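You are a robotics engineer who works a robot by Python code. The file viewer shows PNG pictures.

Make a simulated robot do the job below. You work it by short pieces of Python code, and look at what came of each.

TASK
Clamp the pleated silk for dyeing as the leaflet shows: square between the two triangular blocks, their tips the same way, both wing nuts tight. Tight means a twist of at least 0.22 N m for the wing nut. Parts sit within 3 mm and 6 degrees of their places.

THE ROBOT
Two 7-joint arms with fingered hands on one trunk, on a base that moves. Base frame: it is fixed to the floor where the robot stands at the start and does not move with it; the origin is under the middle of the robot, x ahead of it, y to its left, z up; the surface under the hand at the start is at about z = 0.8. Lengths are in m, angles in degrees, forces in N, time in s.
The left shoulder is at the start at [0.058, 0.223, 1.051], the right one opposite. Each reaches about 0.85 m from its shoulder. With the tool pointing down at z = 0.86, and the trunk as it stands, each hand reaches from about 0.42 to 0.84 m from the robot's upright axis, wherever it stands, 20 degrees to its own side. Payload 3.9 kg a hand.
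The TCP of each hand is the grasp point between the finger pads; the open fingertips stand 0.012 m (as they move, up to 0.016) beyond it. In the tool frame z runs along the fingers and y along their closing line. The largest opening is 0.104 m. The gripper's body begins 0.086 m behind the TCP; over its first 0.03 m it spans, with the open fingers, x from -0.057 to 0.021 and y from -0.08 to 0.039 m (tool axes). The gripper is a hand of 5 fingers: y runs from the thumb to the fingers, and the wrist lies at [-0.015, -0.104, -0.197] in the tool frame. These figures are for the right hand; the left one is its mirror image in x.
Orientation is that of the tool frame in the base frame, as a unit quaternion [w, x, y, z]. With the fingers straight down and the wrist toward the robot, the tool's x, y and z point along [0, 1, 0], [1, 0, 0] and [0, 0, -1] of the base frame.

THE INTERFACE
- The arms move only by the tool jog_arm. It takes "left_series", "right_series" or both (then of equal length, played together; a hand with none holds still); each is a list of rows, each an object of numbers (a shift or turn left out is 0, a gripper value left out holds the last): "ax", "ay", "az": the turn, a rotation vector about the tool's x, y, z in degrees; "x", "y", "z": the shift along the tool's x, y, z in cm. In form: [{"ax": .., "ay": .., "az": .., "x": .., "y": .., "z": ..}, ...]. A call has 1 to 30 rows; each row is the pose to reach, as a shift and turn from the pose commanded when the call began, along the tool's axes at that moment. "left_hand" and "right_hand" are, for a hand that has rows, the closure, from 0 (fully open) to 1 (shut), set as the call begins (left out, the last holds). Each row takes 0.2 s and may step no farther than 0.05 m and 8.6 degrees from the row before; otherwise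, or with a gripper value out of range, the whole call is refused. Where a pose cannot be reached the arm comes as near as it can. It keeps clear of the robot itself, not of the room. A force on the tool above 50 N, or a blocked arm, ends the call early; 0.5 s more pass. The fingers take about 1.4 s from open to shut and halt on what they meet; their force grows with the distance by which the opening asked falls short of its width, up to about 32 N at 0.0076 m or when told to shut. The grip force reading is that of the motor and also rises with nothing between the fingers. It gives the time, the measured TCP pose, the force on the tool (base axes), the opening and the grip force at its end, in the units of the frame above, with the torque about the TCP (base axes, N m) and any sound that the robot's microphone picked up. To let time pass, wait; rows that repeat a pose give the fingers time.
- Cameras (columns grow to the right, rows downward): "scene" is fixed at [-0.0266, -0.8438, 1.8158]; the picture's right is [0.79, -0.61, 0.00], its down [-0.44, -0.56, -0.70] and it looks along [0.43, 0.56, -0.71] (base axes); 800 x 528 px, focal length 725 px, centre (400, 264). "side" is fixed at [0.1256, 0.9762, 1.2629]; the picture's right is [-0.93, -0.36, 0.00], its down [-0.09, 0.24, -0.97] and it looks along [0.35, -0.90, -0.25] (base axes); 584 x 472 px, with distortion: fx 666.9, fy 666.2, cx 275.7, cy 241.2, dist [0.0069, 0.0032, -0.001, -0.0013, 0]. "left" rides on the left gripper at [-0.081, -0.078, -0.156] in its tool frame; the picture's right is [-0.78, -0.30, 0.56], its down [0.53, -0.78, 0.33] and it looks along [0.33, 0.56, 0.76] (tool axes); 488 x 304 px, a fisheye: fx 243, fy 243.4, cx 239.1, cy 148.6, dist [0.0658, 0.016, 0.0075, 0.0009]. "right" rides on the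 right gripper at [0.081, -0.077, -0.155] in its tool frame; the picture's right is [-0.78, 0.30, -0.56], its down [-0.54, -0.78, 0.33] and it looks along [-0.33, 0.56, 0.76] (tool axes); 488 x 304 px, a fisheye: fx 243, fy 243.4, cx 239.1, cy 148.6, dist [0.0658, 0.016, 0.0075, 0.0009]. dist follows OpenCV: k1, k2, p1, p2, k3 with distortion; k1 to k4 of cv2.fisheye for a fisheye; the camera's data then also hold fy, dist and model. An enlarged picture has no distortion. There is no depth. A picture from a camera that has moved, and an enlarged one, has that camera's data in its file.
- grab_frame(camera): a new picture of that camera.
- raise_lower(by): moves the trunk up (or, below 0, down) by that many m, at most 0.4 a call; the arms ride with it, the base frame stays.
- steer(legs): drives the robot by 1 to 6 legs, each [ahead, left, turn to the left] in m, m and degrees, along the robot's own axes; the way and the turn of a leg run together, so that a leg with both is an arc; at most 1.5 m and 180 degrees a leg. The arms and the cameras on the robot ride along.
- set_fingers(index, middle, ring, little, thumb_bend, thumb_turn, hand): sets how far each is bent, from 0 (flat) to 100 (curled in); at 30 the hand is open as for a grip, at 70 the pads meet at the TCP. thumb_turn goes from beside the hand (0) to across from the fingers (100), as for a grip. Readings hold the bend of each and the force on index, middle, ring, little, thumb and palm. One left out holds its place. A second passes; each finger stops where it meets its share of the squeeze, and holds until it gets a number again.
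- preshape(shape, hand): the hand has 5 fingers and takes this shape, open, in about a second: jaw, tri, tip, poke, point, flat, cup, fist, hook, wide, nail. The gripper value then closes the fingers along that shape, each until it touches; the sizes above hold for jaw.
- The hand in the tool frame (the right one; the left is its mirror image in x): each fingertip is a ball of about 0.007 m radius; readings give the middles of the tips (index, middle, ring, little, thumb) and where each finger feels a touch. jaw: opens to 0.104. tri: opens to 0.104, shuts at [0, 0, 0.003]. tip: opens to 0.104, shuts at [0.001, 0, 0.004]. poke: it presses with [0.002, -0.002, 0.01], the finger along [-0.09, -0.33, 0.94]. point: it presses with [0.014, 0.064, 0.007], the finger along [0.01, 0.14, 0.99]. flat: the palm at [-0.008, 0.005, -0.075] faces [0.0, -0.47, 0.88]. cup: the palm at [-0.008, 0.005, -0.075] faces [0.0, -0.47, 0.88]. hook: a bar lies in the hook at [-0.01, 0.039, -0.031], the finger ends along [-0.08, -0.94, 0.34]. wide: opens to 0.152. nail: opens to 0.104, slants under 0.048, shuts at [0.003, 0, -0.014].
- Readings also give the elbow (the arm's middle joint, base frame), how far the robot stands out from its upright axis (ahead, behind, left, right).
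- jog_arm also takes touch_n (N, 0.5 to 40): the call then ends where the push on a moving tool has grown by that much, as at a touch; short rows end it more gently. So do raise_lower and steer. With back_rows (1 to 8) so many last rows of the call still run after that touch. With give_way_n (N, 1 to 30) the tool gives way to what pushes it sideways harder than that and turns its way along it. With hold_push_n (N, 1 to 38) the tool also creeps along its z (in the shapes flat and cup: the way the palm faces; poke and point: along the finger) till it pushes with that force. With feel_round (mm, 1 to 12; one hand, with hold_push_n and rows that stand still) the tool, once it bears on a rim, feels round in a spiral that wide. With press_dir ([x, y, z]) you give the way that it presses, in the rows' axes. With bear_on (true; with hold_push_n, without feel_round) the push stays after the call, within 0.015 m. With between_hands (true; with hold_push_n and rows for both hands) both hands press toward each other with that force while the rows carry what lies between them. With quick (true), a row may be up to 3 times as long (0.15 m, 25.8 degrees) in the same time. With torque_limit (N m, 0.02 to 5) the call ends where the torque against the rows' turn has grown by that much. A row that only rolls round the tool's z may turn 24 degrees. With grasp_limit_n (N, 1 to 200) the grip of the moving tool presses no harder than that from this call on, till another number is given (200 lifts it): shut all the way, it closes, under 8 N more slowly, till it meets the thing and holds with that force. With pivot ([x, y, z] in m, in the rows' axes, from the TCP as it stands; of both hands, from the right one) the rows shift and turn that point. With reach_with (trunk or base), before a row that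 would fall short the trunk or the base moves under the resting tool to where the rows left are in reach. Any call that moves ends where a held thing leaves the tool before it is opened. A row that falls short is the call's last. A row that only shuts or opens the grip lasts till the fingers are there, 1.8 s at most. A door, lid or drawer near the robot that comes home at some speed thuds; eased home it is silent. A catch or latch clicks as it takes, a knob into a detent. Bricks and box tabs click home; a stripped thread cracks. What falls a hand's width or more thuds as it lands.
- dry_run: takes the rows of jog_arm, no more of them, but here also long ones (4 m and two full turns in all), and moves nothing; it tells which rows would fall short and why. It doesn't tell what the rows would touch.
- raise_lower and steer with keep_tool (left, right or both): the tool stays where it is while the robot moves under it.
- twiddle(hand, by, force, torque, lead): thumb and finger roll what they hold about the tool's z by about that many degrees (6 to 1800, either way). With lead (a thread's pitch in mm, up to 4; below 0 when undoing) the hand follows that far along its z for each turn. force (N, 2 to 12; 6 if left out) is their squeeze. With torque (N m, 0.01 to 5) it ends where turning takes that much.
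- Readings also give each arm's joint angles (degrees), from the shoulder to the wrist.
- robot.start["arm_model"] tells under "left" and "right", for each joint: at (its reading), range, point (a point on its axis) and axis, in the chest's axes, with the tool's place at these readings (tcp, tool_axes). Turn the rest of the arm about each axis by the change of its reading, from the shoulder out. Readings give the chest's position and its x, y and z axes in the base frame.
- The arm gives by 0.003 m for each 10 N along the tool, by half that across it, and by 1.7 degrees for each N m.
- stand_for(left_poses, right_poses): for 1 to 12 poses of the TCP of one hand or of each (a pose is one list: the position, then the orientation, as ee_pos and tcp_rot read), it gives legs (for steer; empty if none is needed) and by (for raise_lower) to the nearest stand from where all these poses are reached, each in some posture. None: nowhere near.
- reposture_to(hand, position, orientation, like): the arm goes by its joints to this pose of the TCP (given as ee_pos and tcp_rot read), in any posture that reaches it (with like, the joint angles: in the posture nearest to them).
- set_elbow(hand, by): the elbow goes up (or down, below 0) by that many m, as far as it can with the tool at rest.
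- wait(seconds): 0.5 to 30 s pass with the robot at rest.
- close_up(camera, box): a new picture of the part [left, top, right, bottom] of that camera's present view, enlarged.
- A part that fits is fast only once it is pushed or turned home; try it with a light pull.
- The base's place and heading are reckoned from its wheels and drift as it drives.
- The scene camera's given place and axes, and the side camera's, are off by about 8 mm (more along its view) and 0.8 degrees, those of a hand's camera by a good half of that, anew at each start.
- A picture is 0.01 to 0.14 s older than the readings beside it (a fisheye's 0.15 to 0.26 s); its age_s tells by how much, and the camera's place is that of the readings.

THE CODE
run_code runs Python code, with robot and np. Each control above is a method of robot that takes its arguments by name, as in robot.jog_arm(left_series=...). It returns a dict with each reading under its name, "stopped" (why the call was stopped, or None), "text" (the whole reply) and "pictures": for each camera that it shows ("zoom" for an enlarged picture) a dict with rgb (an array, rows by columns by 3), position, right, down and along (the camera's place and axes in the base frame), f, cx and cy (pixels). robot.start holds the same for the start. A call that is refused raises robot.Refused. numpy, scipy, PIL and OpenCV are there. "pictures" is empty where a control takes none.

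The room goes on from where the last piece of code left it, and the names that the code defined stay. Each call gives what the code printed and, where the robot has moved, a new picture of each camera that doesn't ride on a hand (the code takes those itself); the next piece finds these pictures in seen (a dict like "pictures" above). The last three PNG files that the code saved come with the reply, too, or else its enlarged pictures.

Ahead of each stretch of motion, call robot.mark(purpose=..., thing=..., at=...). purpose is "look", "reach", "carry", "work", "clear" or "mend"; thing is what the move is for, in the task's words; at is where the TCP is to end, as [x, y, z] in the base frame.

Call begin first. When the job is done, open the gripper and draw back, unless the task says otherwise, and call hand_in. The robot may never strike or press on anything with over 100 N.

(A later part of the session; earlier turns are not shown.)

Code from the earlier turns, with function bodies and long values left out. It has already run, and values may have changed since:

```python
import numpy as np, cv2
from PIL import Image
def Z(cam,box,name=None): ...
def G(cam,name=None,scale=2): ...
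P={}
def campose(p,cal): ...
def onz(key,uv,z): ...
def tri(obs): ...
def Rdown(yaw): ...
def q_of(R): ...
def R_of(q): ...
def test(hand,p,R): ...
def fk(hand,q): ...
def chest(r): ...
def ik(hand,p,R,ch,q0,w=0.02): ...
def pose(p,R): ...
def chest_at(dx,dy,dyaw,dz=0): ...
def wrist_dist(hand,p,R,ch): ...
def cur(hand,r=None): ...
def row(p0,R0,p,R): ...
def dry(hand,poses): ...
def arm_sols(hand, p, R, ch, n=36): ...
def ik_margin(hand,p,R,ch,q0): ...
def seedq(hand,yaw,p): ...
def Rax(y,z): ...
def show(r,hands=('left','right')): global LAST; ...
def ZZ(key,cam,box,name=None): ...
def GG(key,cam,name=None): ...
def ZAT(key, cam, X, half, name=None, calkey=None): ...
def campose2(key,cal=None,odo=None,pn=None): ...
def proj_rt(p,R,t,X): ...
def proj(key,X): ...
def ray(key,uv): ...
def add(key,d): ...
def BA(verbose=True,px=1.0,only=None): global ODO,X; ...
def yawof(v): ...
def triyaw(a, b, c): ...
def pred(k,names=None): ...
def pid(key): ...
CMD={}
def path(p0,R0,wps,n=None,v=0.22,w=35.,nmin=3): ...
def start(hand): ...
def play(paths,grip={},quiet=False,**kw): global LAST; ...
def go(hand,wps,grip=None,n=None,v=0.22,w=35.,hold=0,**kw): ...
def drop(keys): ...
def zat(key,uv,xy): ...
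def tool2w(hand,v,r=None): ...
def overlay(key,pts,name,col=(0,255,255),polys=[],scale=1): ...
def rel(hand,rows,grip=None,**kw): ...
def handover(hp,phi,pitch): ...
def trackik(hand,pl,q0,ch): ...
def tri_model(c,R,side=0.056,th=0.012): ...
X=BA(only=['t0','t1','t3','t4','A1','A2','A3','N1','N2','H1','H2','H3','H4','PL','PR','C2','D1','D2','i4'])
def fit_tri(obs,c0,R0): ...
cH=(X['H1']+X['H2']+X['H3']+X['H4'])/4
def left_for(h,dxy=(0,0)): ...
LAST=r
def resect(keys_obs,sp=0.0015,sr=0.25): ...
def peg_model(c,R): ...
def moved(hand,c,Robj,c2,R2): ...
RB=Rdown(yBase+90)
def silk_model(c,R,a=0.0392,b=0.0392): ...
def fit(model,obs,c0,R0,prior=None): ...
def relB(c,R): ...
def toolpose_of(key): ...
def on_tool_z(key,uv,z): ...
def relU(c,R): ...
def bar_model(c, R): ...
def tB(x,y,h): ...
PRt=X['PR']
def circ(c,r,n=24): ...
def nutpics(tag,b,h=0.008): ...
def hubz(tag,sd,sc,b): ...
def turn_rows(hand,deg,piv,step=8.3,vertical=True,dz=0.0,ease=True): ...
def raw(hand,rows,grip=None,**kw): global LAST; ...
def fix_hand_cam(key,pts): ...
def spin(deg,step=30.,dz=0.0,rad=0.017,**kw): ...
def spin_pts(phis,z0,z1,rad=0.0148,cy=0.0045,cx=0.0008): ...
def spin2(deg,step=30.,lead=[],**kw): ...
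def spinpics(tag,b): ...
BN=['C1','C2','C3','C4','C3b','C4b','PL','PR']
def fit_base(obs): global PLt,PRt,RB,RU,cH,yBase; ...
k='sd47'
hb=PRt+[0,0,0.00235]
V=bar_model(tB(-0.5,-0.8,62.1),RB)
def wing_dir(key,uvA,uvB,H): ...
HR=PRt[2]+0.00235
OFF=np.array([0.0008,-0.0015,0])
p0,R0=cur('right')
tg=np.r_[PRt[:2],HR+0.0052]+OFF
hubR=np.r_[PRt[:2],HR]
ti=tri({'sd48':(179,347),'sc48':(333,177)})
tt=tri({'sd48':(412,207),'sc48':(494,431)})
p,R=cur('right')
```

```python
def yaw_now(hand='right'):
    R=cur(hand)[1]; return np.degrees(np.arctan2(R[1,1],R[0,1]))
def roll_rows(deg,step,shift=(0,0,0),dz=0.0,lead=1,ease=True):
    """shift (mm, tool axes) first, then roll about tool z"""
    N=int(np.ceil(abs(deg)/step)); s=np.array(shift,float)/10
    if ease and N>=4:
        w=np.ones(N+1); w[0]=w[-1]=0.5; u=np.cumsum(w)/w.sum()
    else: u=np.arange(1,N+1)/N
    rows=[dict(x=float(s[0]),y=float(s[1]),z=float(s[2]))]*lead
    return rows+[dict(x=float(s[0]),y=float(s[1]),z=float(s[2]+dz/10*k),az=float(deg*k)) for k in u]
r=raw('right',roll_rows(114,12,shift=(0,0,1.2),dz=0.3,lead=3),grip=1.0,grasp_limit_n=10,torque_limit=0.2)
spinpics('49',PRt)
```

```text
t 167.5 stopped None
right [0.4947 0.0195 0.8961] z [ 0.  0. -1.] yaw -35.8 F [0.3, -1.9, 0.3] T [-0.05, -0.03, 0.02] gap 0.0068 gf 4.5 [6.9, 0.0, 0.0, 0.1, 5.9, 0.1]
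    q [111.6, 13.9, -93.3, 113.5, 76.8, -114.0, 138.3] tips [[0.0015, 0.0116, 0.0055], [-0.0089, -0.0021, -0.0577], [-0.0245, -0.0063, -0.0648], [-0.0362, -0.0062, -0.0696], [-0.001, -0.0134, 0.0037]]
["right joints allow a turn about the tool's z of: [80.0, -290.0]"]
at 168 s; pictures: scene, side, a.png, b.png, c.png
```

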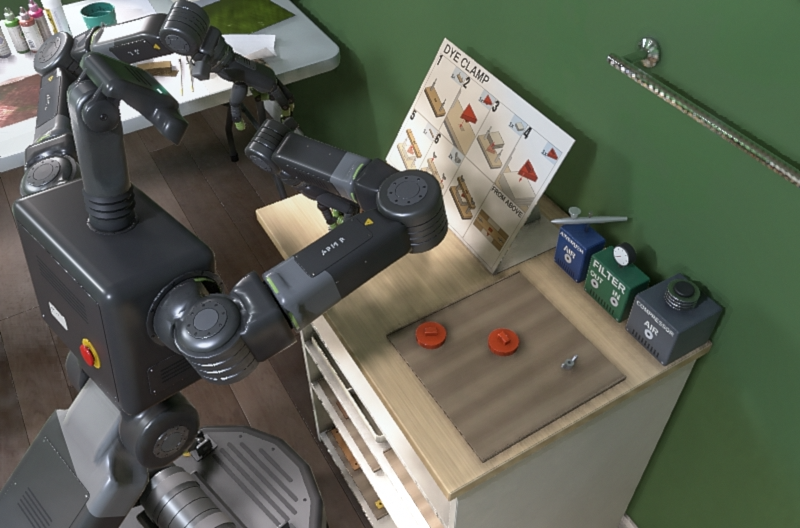

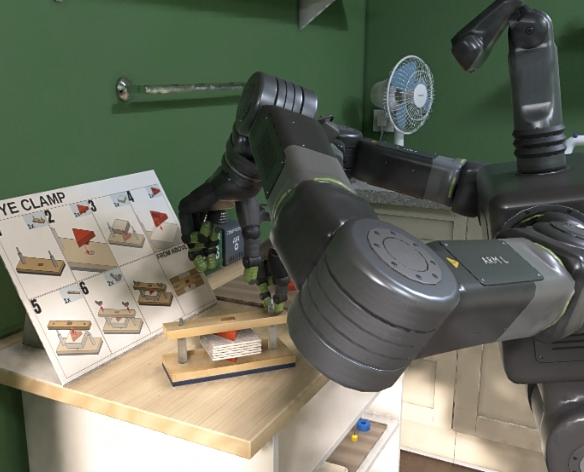

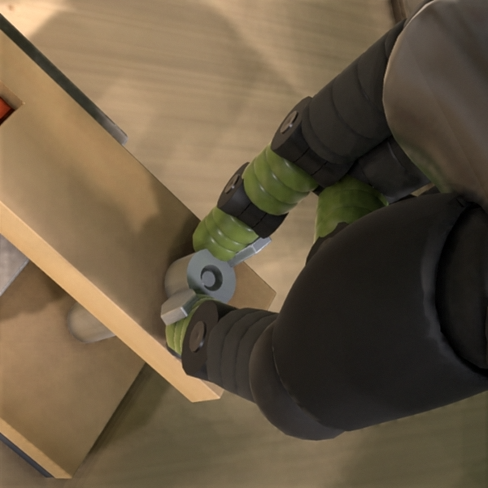

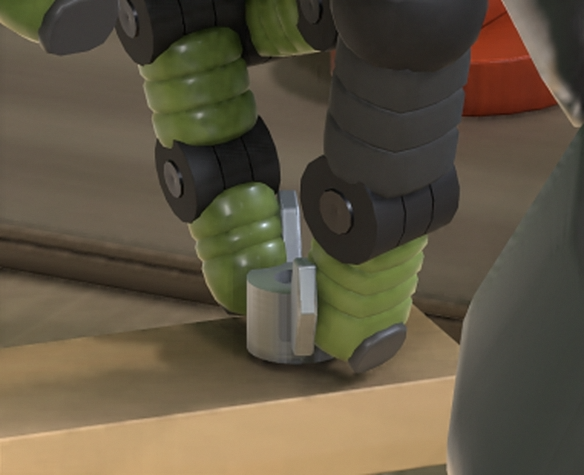

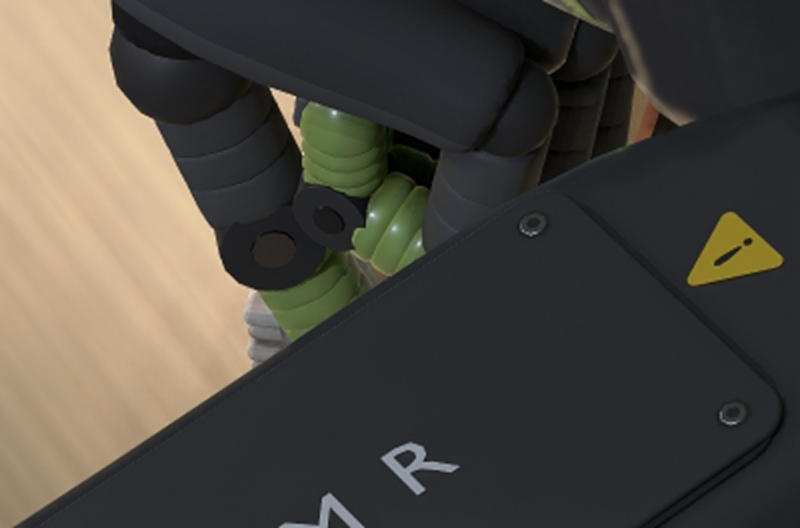

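```python
def level_rows(hand,p,yaw,step,lead=2,rise=0.0):
    """roll back to yaw, ending at p with the tool upright"""
    p0,R0=cur(hand); y0=yaw_now(hand); y0=y0+360 if y0<-150 else y0
    deg=y0-yaw; N=int(np.ceil(abs(deg)/step)); w=np.ones(N+1); w[0]=w[-1]=0.5; u=np.cumsum(w)/w.sum()
    d=R0.T@(np.array(p)-p0)*100; rows=[dict(z=-rise/10*0.3)]*lead
    for k in u:
        up=rise/10*min(1,(1-k)*4)
        rows.append(dict(x=float(d[0]*k),y=float(d[1]*k),z=float(d[2]*k-up),az=float(deg*k)))
    return rows
def back(b,H,yaw,off,quiet=False):
    tg=np.r_[b[:2],H]+off
    r=raw('right',level_rows('right',tg,yaw,21,lead=1,rise=2.5),grip=0.48); print('off target',((cur('right')[0]-tg)*1000).round(1)); return tg
HR=PRt[2]+0.0020
tg=back(PRt,HR,152,np.array([0.0002,-0.0012,0.0035]))
spinpics('50',PRt)
```

```text
t 171.7 stopped None
right [0.4941 0.0225 0.8963] z [-0.007  0.008 -1.   ] yaw 151.8 F [0.7, -0.4, -1.4] T [0.03, 0.0, -0.01] gap 0.0549 gf 0.1 [0.0, 0.1, 0.0, 0.0, 0.0, 0.1]
    q [98.4, 24.6, -80.8, 85.7, 125.5, -92.7, -79.7] tips [[-0.0006, 0.0344, 0.0041], [-0.0081, -0.0047, -0.0473], [-0.025, -0.0077, -0.0553], [-0.0359, -0.0079, -0.0619], [-0.0004, -0.035, 0.0032]]
["right joints allow a turn about the tool's z of: [270.0, -100.0]"]
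off target [-0.3  1.6  0.1]
at 172 s; pictures: scene, side, a.png, b.png, c.png
```

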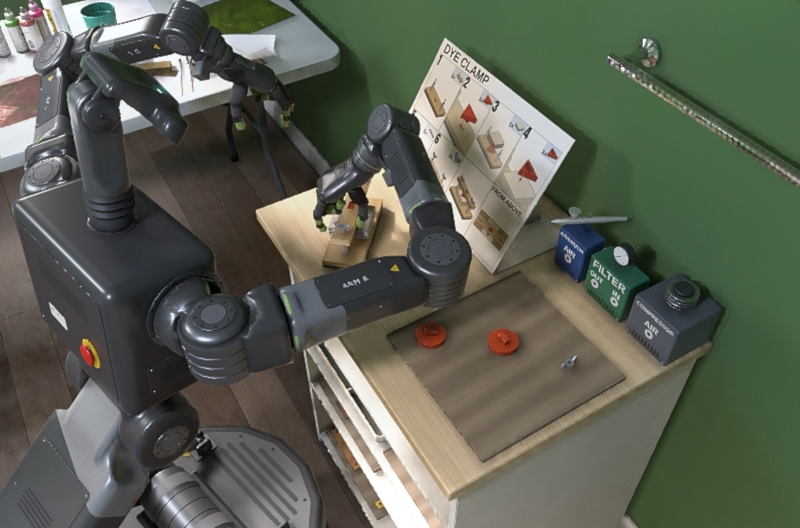

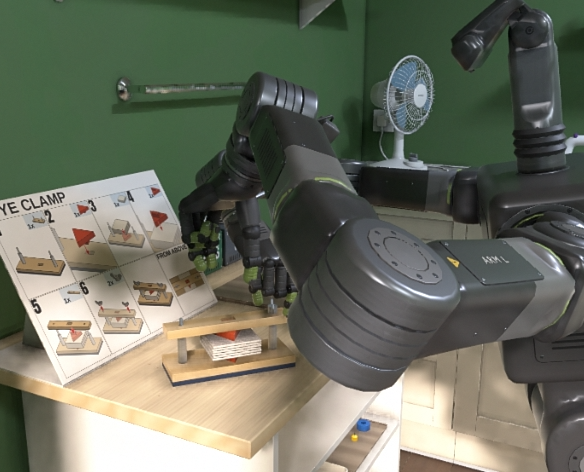

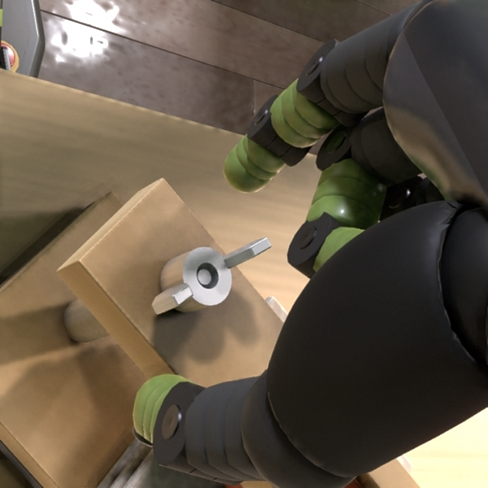

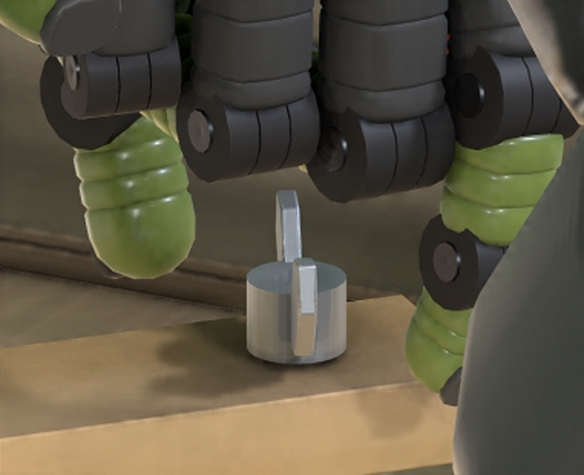

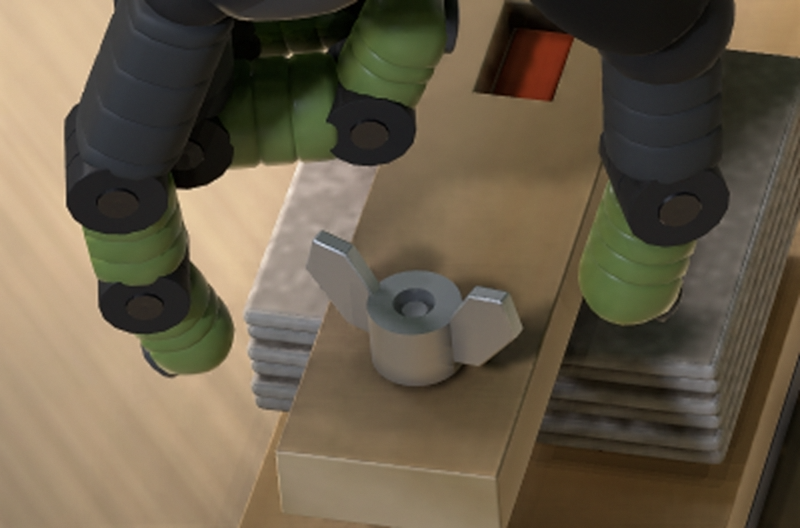

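```python
def stroke(deg=186,lim=0.12,step=13,shift=(0,0,0),dz=0.4,g=10):
    return raw('right',roll_rows(deg,step,shift=shift,dz=dz,lead=3),grip=1.0,grasp_limit_n=g,torque_limit=lim)
r=stroke()
if r['stopped'] is None:
    ZAT('sd51a','side',PRt+[0,0,0.008],22,'c.png')
    HR-=0.0003
    tg=back(PRt,HR,152,np.array([0.0002,-0.0008,0.0035]))
    r=stroke()
ZZ('r51','right',[175,110,315,250],'a.png'); ZAT('sd51','side',PRt+[0,0,0.008],22,'b.png')
```

```text
t 177.7 stopped None
right [0.4955 0.022  0.8959] z [ 0.  0. -1.] yaw -34.1 F [-0.5, -2.3, 0.1] T [0.01, 0.0, 0.02] gap 0.0091 gf 10.0 [9.7, 0.1, 0.0, 0.0, 10.0, 0.0]
    q [122.3, 12.3, -104.3, 114.0, 83.1, -101.3, 139.2] tips [[0.001, 0.0116, 0.0046], [-0.0086, -0.0021, -0.058], [-0.025, -0.0039, -0.0645], [-0.0373, -0.0045, -0.0692], [-0.001, -0.0127, 0.0029]]
["right joints allow a turn about the tool's z of: [80.0, -290.0]"]
t 181.9 stopped None
right [0.4933 0.0222 0.896 ] z [-0.007  0.003 -1.   ] yaw 151.8 F [0.0, 1.3, -0.8] T [0.0, -0.06, 0.0] gap 0.054 gf 0.0 [0.0, 0.0, 0.0, 0.1, 0.1, 0.0]
    q [99.4, 24.7, -82.5, 85.7, 126.4, -91.9, -80.2] tips [[0.0002, 0.034, 0.0045], [-0.0092, -0.0038, -0.0467], [-0.0244, -0.0069, -0.0545], [-0.0365, -0.008, -0.0615], [0.0002, -0.035, 0.0032]]
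["right joints allow a turn about the tool's z of: [270.0, -100.0]"]
off target [-1.1  0.9  0.1]
t 187.7 stopped None
right [0.4956 0.0221 0.8966] z [-0.003  0.005 -1.   ] yaw -34.1 F [1.7, -2.1, 1.0] T [0.02, -0.02, 0.1] gap 0.0074 gf 10.2 [10.9, 0.0, 0.0, 0.0, 10.3, 0.1]
    q [122.9, 12.5, -104.9, 114.2, 83.5, -100.4, 139.2] tips [[0.0017, 0.0099, 0.0048], [-0.0094, -0.0022, -0.0594], [-0.0253, -0.0043, -0.0647], [-0.0372, -0.0058, -0.0711], [0.0019, -0.014, 0.0034]]
["right joints allow a turn about the tool's z of: [80.0, -290.0]"]
at 188 s; pictures: scene, side, c.png, a.png, b.png
```

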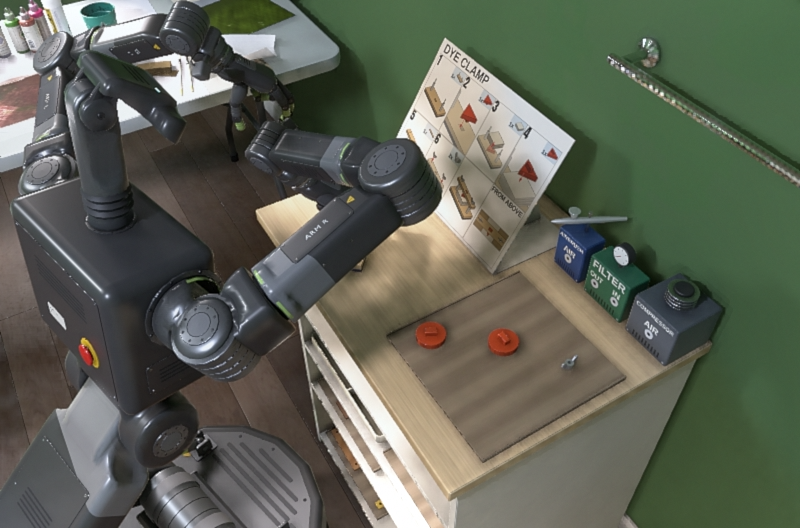

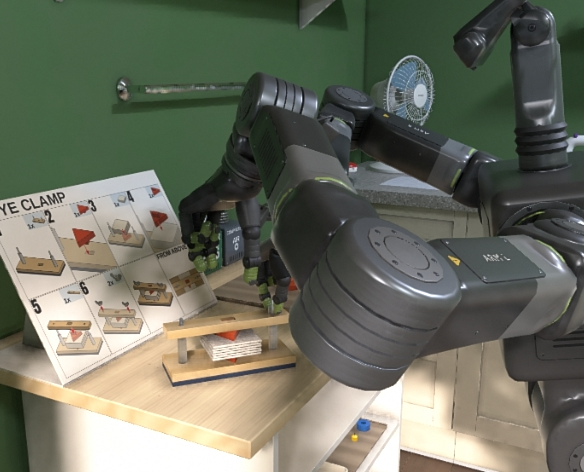

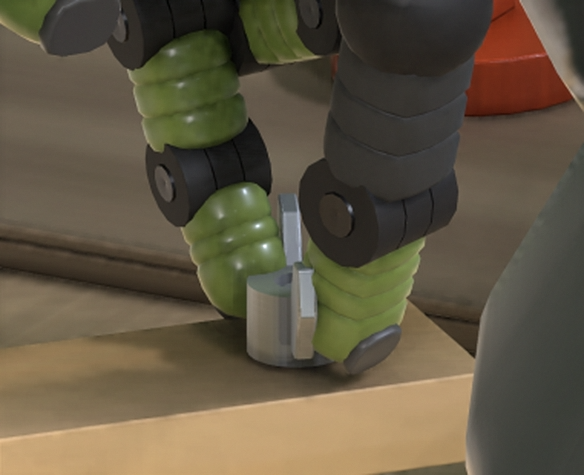

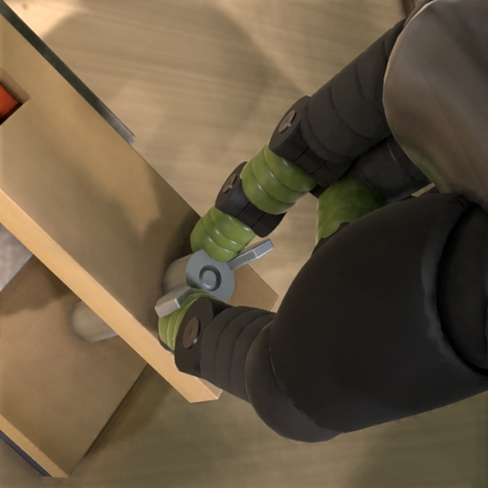

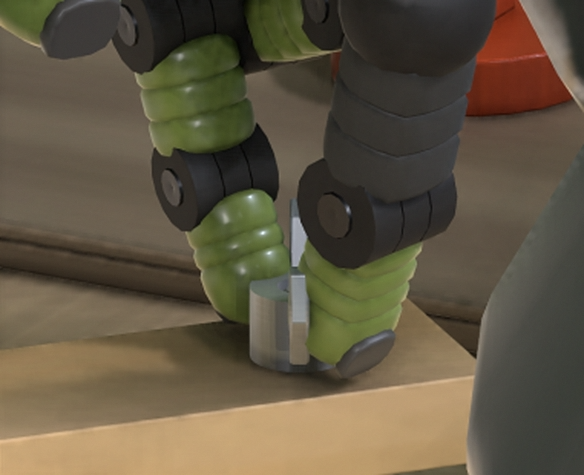

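```python
print(robot.dry_run(right_series=[dict(az=10),dict(az=20),dict(az=30)])['text'].split('\n')[0])
r=raw('right',[dict(z=0.0)]*2+[dict(az=2.5*i) for i in range(1,9)]+[dict(az=20.)]*3,grip=1.0,grasp_limit_n=18,torque_limit=0.19)
ZZ('r52','right',[175,110,315,250],'a.png'); ZAT('sd52','side',PRt+[0,0,0.008],22,'b.png'); ZAT('sd52w','side',cH+[0,0,0.04],72); overlay('sd52w',[X['n'+n] for n in BN],'c.png')
```

```text
every row is in reach
t 190.4 stopped None
right [0.4956 0.0225 0.8967] z [-0.004  0.005 -1.   ] yaw -54.1 F [1.6, -2.3, 0.1] T [-0.04, -0.04, 0.03] gap 0.0067 gf 18.0 [18.5, 0.0, 0.0, 0.0, 17.1, 0.0]
    q [124.8, 7.3, -107.5, 105.7, 95.1, -103.7, 153.4] tips [[0.0013, 0.0095, 0.0048], [-0.0094, -0.0022, -0.0594], [-0.0253, -0.0043, -0.0647], [-0.0372, -0.0058, -0.0711], [0.0014, -0.0133, 0.0031]]
["right joints allow a turn about the tool's z of: [60.0, -310.0]"]
at 190 s; pictures: scene, side, a.png, b.png, c.png
```

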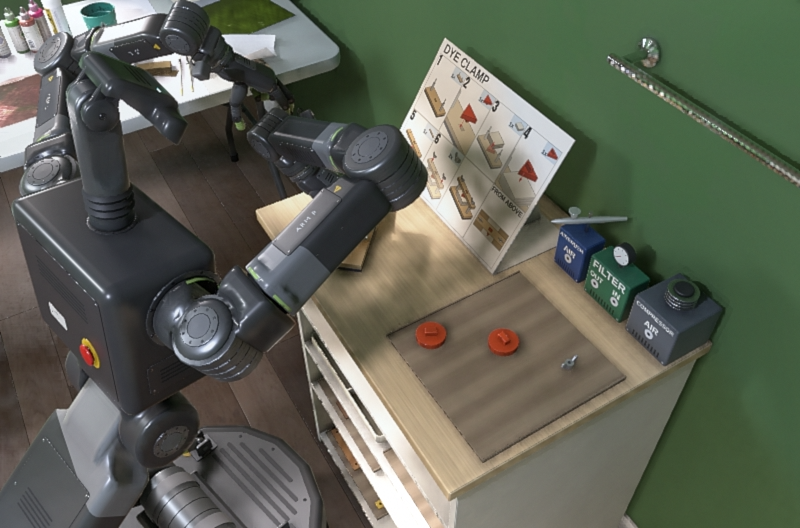

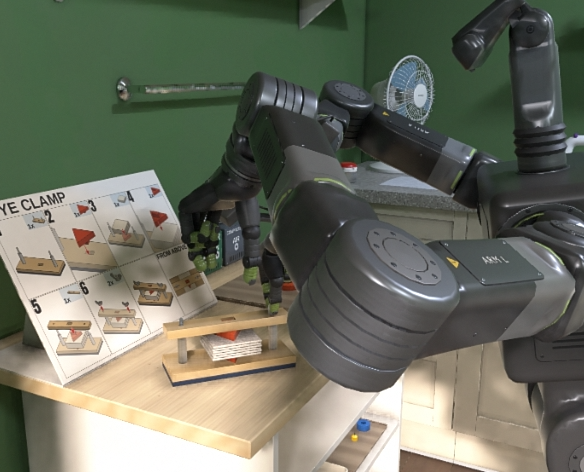

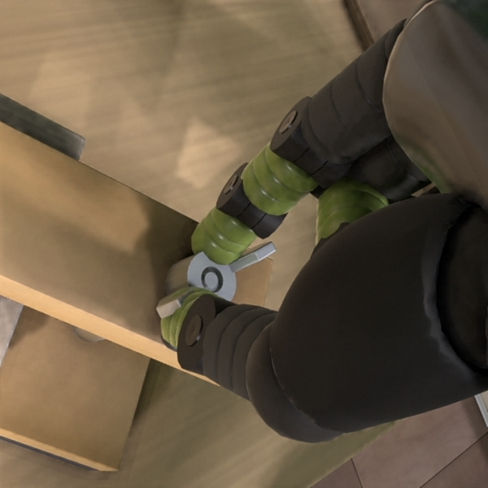

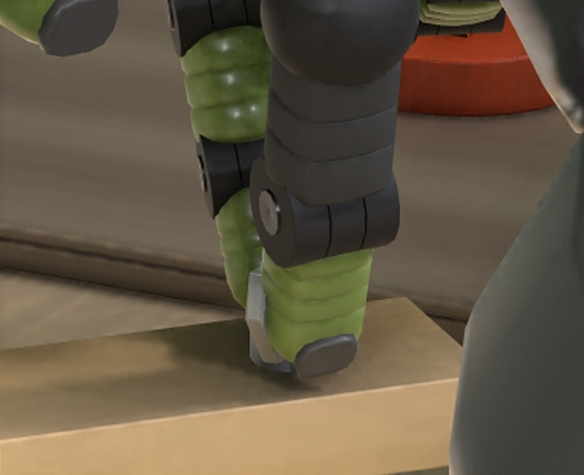

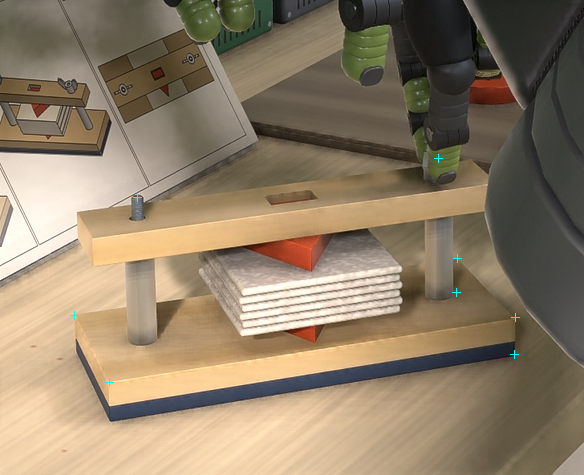

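```python
HR=PRt[2]+0.0007
tg=back(PRt,HR,133,np.array([0.0005,-0.0005,0.0048]))
ZZ('r53','right',[175,110,315,250],'a.png'); ZAT('sd53','side',PRt+[0,0,-0.003],12)
hb=PRt+[0,0,0.0007]; V=bar_model(tB(-0.5,-0.8,62.0),RB)
overlay('sd53',[],'b.png',polys=[circ(hb,0.0075,36),circ(hb-[0,0,0.011],0.0075,36),V[6:10]])
ZAT('sc53','scene',PRt+[0,0,0.008],22,'c.png')
```

```text
t 194.4 stopped None
right [0.494  0.0215 0.895 ] z [-0.007  0.006 -1.   ] yaw 133.3 F [-1.1, 0.4, 0.1] T [0.0, -0.01, -0.02] gap 0.0545 gf 0.1 [0.0, 0.1, 0.0, 0.0, 0.1, 0.1]
    q [100.4, 31.2, -84.6, 93.4, 124.9, -78.9, -65.0] tips [[-0.0002, 0.0341, 0.0038], [-0.0093, -0.0044, -0.0475], [-0.0251, -0.0064, -0.0551], [-0.0359, -0.0095, -0.0629], [0.0002, -0.0352, 0.003]]
["right joints allow a turn about the tool's z of: [250.0, -120.0]"]
off target [-0.7 -0.1 -1.2]
at 194 s; pictures: scene, side, a.png, b.png, c.png
```

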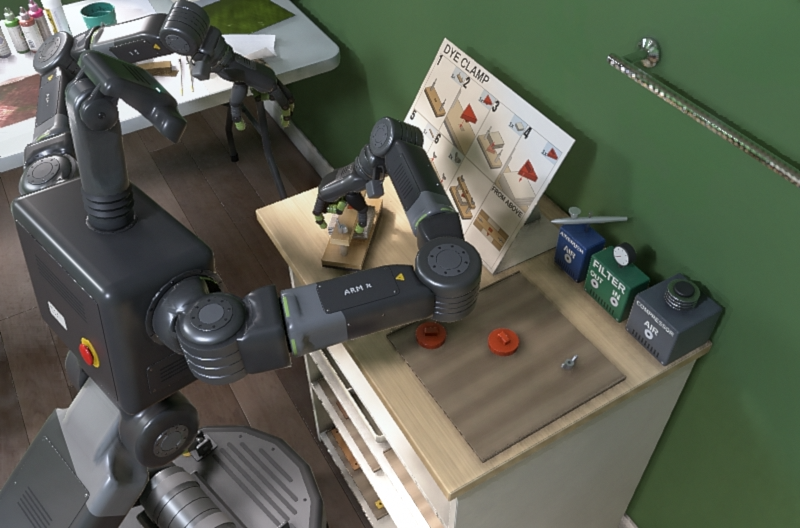

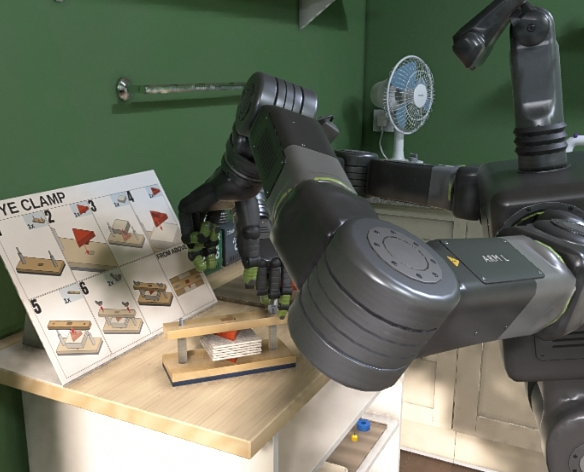

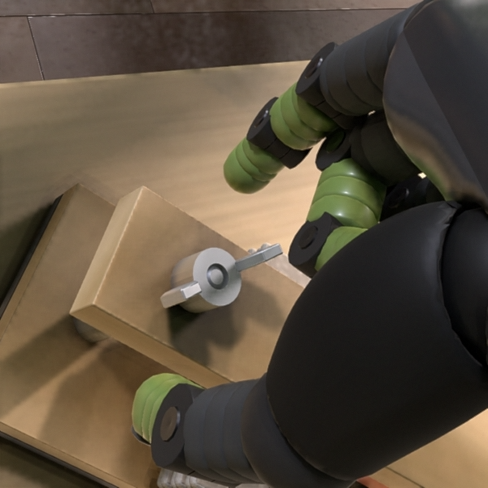

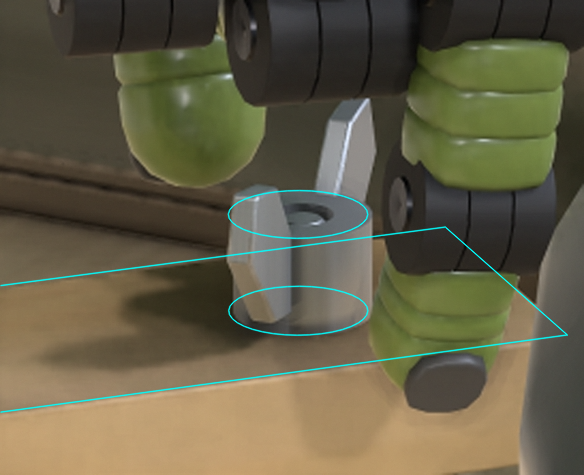

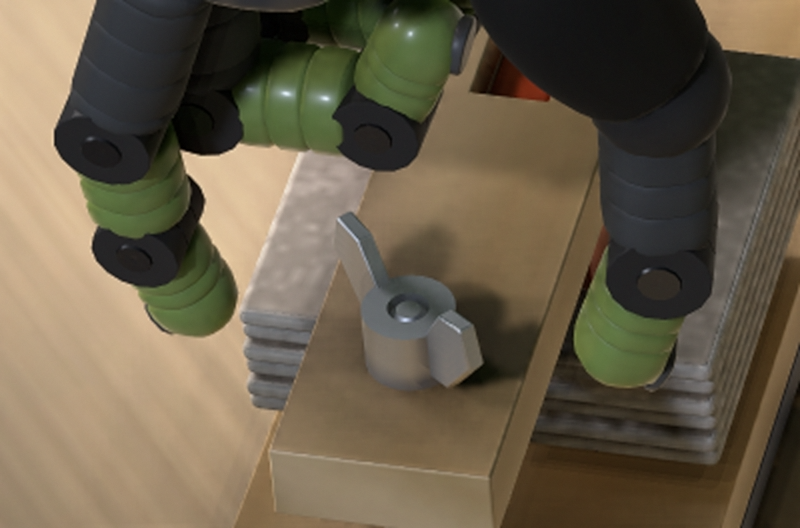

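```python
h_=on_tool_z('r53',(217,276),0.0038); print(h_)
r=stroke(deg=165,lim=0.14,step=8,shift=(h_[0]+1.1,h_[1],-1.0),dz=0.0,g=18)
ZZ('r54','right',[175,110,315,250],'a.png'); ZAT('sd54','side',PRt+[0,0,0.008],22,'b.png'); ZAT('sd54w','side',cH+[0,0,0.04],72); overlay('sd54w',[X['n'+n] for n in BN],'c.png')
```

```text
[-2.5768  1.5097  3.8   ]
t 199.1 stopped stopped in row 20 (right hand): the torque grew by the amount asked; the commanded pose is now the measured one
right [0.4948 0.023  0.8953] z [ 0.001  0.007 -1.   ] yaw 9.2 F [0.1, 1.0, 0.7] T [0.05, 0.0, 0.15] gap 0.0029 gf 17.5 [28.1, 0.0, 0.0, 0.0, 25.8, 0.0]
    q [120.4, 27.2, -102.1, 126.6, 66.2, -82.2, 101.3] tips [[0.0017, 0.0088, 0.0051], [-0.0085, -0.0016, -0.0588], [-0.0248, -0.0047, -0.0655], [-0.037, -0.0064, -0.0707], [-0.0046, -0.0122, 0.0025]]
["right joints allow a turn about the tool's z of: [120.0, -250.0]", 'stopped in row 20 (right hand): the torque grew by the amount asked; the commanded pose is now the measured one']
at 199 s; pictures: scene, side, a.png, b.png, c.png
```

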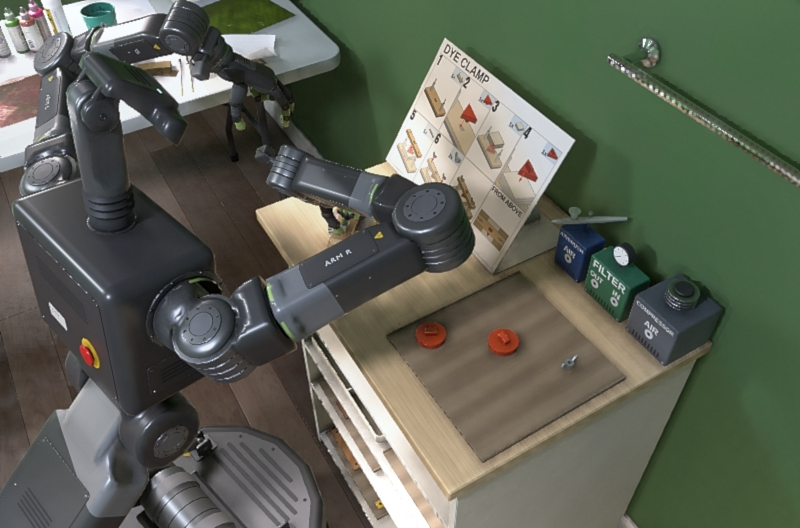

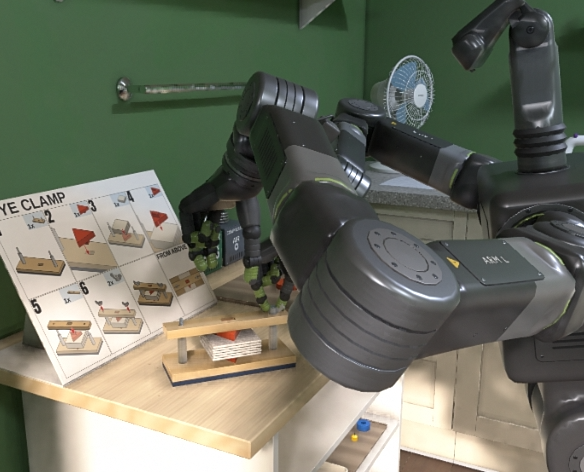

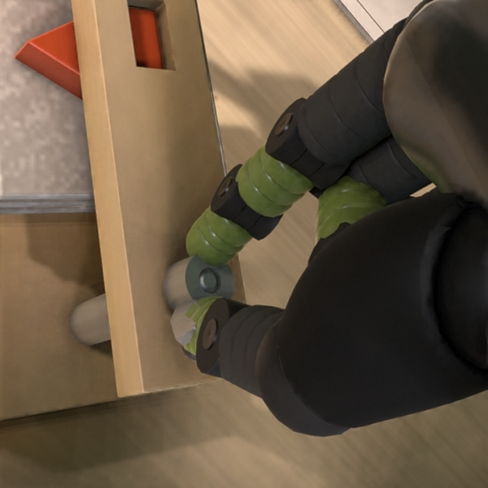

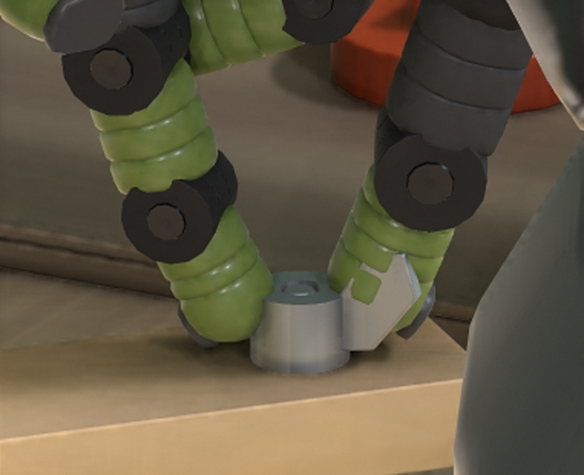

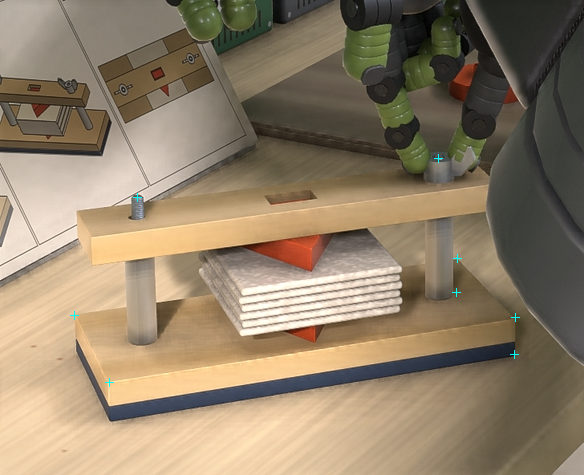

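```python
r=raw('right',[dict(az=2.0*i) for i in range(1,16)],torque_limit=0.14)
Ts=[r['right_ft_torque']]
r=robot.wait(seconds=0.6); show(r,['right'])
ZZ('r55','right',[205,150,285,230],'a.png'); ZAT('sd55','side',PRt+[0,0,0.008],22,'b.png'); ZAT('sd55w','side',cH+[0,0,0.04],72); overlay('sd55w',[X['n'+n] for n in BN],'c.png')
```

```text
t 204.5 stopped stopped in row 14 (right hand): the torque grew by the amount asked; the commanded pose is now the measured one
right [0.4952 0.0225 0.8963] z [-0.    0.01 -1.  ] yaw -15.8 F [-1.6, -0.7, -1.1] T [0.05, -0.05, 0.21] gap 0.003 gf 18.0 [29.0, 0.1, 0.1, 0.0, 28.1, 0.0]
    q [120.1, 18.5, -101.6, 120.9, 73.6, -96.3, 124.2] tips [[0.0013, 0.0093, 0.0053], [-0.0085, -0.0016, -0.0588], [-0.0248, -0.0047, -0.0655], [-0.037, -0.0064, -0.0707], [-0.0029, -0.0118, 0.0023]]
["right joints allow a turn about the tool's z of: [100.0, -270.0]", 'stopped in row 14 (right hand): the torque grew by the amount asked; the commanded pose is now the measured one']
t 205.1 stopped None
right [0.4952 0.0226 0.8963] z [-0.    0.01 -1.  ] yaw -15.8 F [-1.2, -2.2, -0.6] T [0.02, -0.03, 0.26] gap 0.003 gf 18.3 [28.9, 0.1, 0.1, 0.1, 28.2, 0.0]
    q [120.1, 18.5, -101.7, 120.8, 73.6, -96.3, 124.2] tips [[0.0013, 0.0093, 0.0053], [-0.0085, -0.0016, -0.0588], [-0.0248, -0.0047, -0.0655], [-0.037, -0.0064, -0.0707], [-0.0029, -0.0118, 0.0023]]
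at 205 s; pictures: scene, side, a.png, b.png, c.png
```

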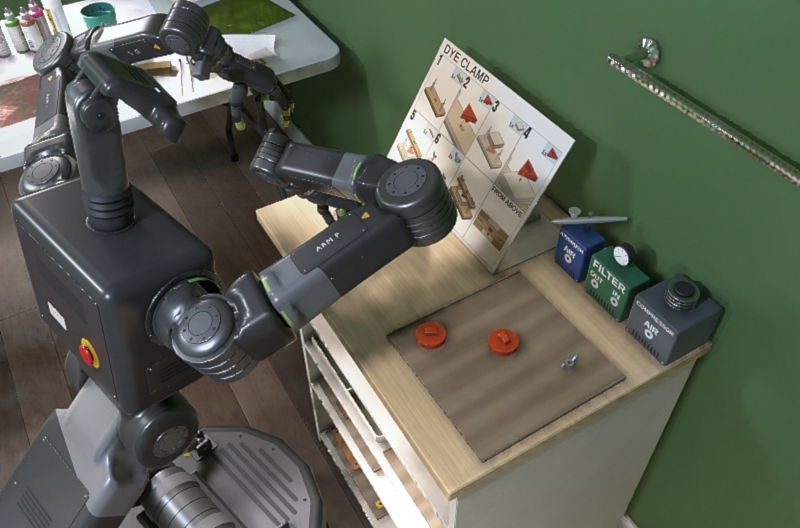

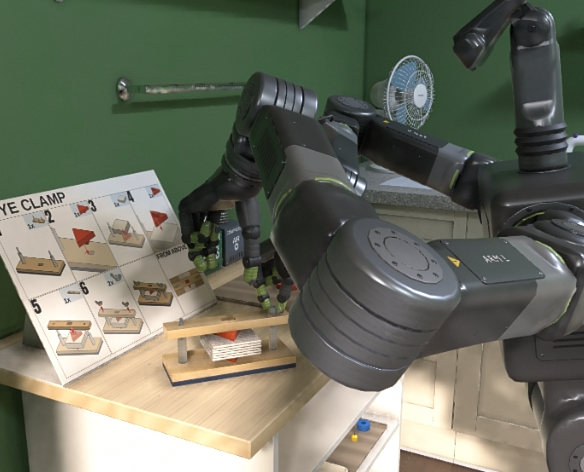

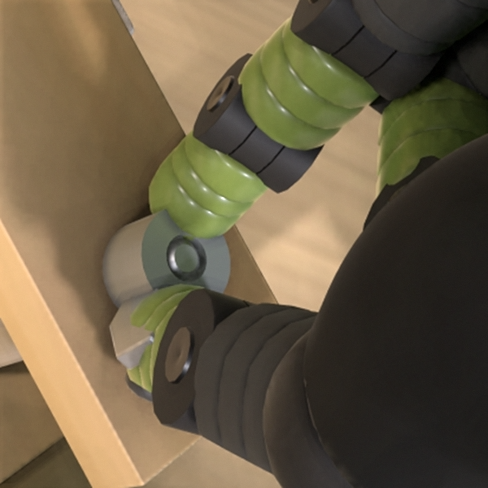

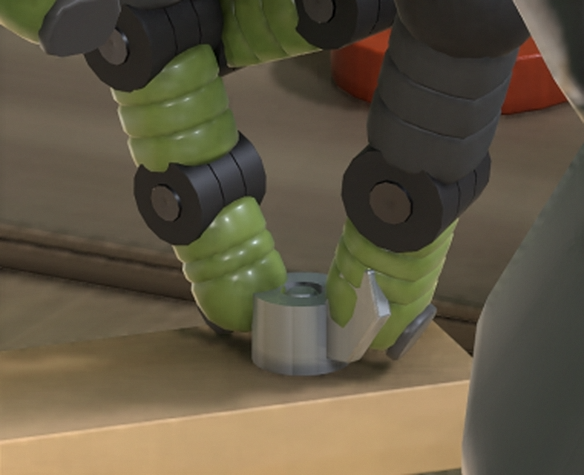

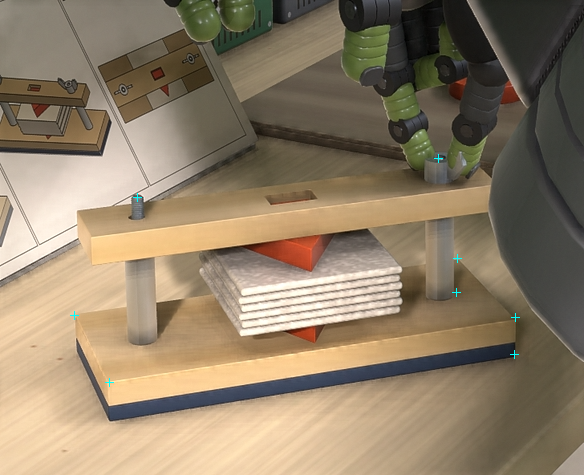

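```python
r=raw('right',[dict(az=2.0*i) for i in range(1,10)]+[dict(az=18.)],torque_limit=0.12)
def torque_mean(n=4):
    global LAST
    T=[LAST['right_ft_torque'][2]]
    for i in range(n):
        LAST=robot.wait(seconds=0.5); T.append(LAST['right_ft_torque'][2])
    print('Tz',T,np.mean(T).round(3),'F',LAST['right_force']); return np.mean(T)
torque_mean(3)
ZZ('r56','right',[205,150,285,230],'a.png'); ZAT('sd56','side',PRt+[0,0,0.008],22,'b.png'); ZAT('sd56w','side',cH+[0,0,0.04],72); overlay('sd56w',[X['n'+n] for n in BN],'c.png')
```

```text
t 207.2 stopped stopped in row 5 (right hand): the torque grew by the amount asked; the commanded pose is now the measured one
right [0.4952 0.0229 0.8963] z [-0.     0.012 -1.   ] yaw -23.8 F [-1.4, -0.3, -0.6] T [0.03, -0.06, 0.29] gap 0.003 gf 17.9 [28.5, 0.0, 0.0, 0.0, 28.0, 0.0]
    q [119.9, 16.1, -102.0, 118.1, 76.8, -99.3, 130.9] tips [[0.0028, 0.0092, 0.0052], [-0.0085, -0.0016, -0.0588], [-0.0248, -0.0047, -0.0655], [-0.037, -0.0064, -0.0707], [-0.0036, -0.0119, 0.0035]]
["right joints allow a turn about the tool's z of: [90.0, -280.0]", 'stopped in row 5 (right hand): the torque grew by the amount asked; the commanded pose is now the measured one']
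Tz [0.29, 0.26, 0.26, 0.23] 0.26 F [-2.7, -1.0, 0.6]
at 209 s; pictures: scene, side, a.png, b.png, c.png
```

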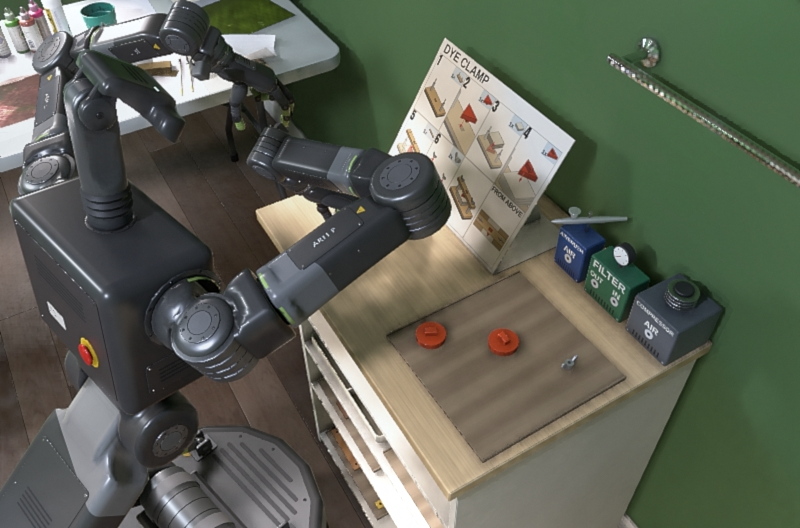

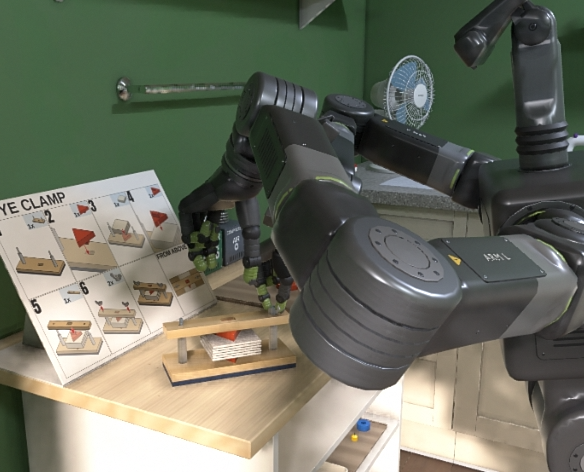

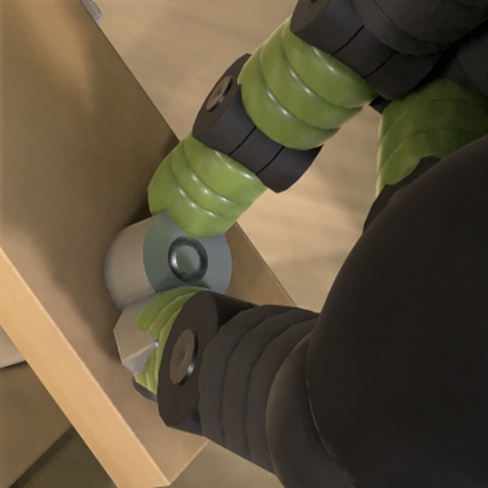

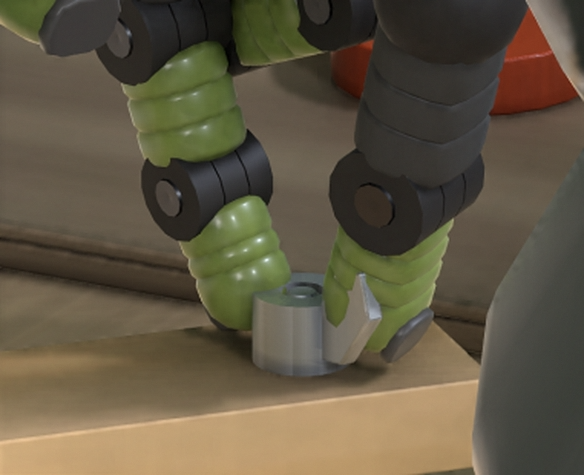

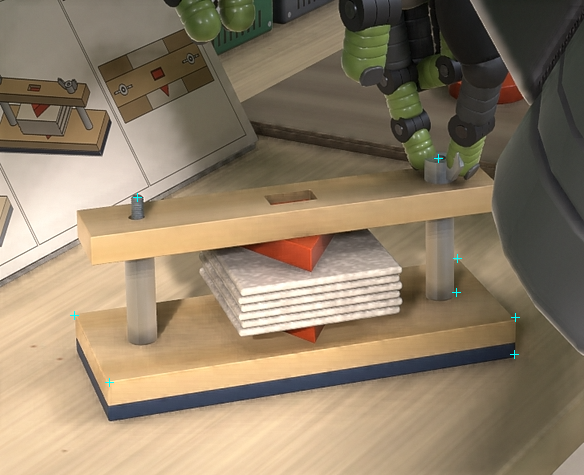

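```python
r=raw('right',[dict(az=2.0*i) for i in range(1,8)]+[dict(az=14.)],torque_limit=0.22)
torque_mean(3)
ZZ('r57','right',[205,150,285,230],'a.png'); ZAT('sd57','side',PRt+[0,0,0.008],22,'b.png'); ZAT('sd57w','side',cH+[0,0,0.04],72); overlay('sd57w',[X['n'+n] for n in BN],'c.png')
```

```text
t 211.3 stopped None
right [0.4943 0.0241 0.8968] z [ 0.002  0.019 -1.   ] yaw -37.3 F [-0.4, -0.6, -0.1] T [0.05, -0.09, 0.46] gap 0.0031 gf 18.0 [32.6, 0.0, 0.1, 0.1, 31.6, 0.0]
    q [122.2, 12.0, -103.8, 113.2, 84.3, -102.2, 142.1] tips [[0.0028, 0.0092, 0.0052], [-0.0085, -0.0016, -0.0588], [-0.0248, -0.0047, -0.0655], [-0.037, -0.0064, -0.0707], [-0.0057, -0.013, 0.0016]]
["right joints allow a turn about the tool's z of: [80.0, -290.0]"]
Tz [0.46, 0.42, 0.4, 0.41] 0.422 F [-0.4, 0.0, 0.2]
at 213 s; pictures: scene, side, a.png, b.png, c.png
```

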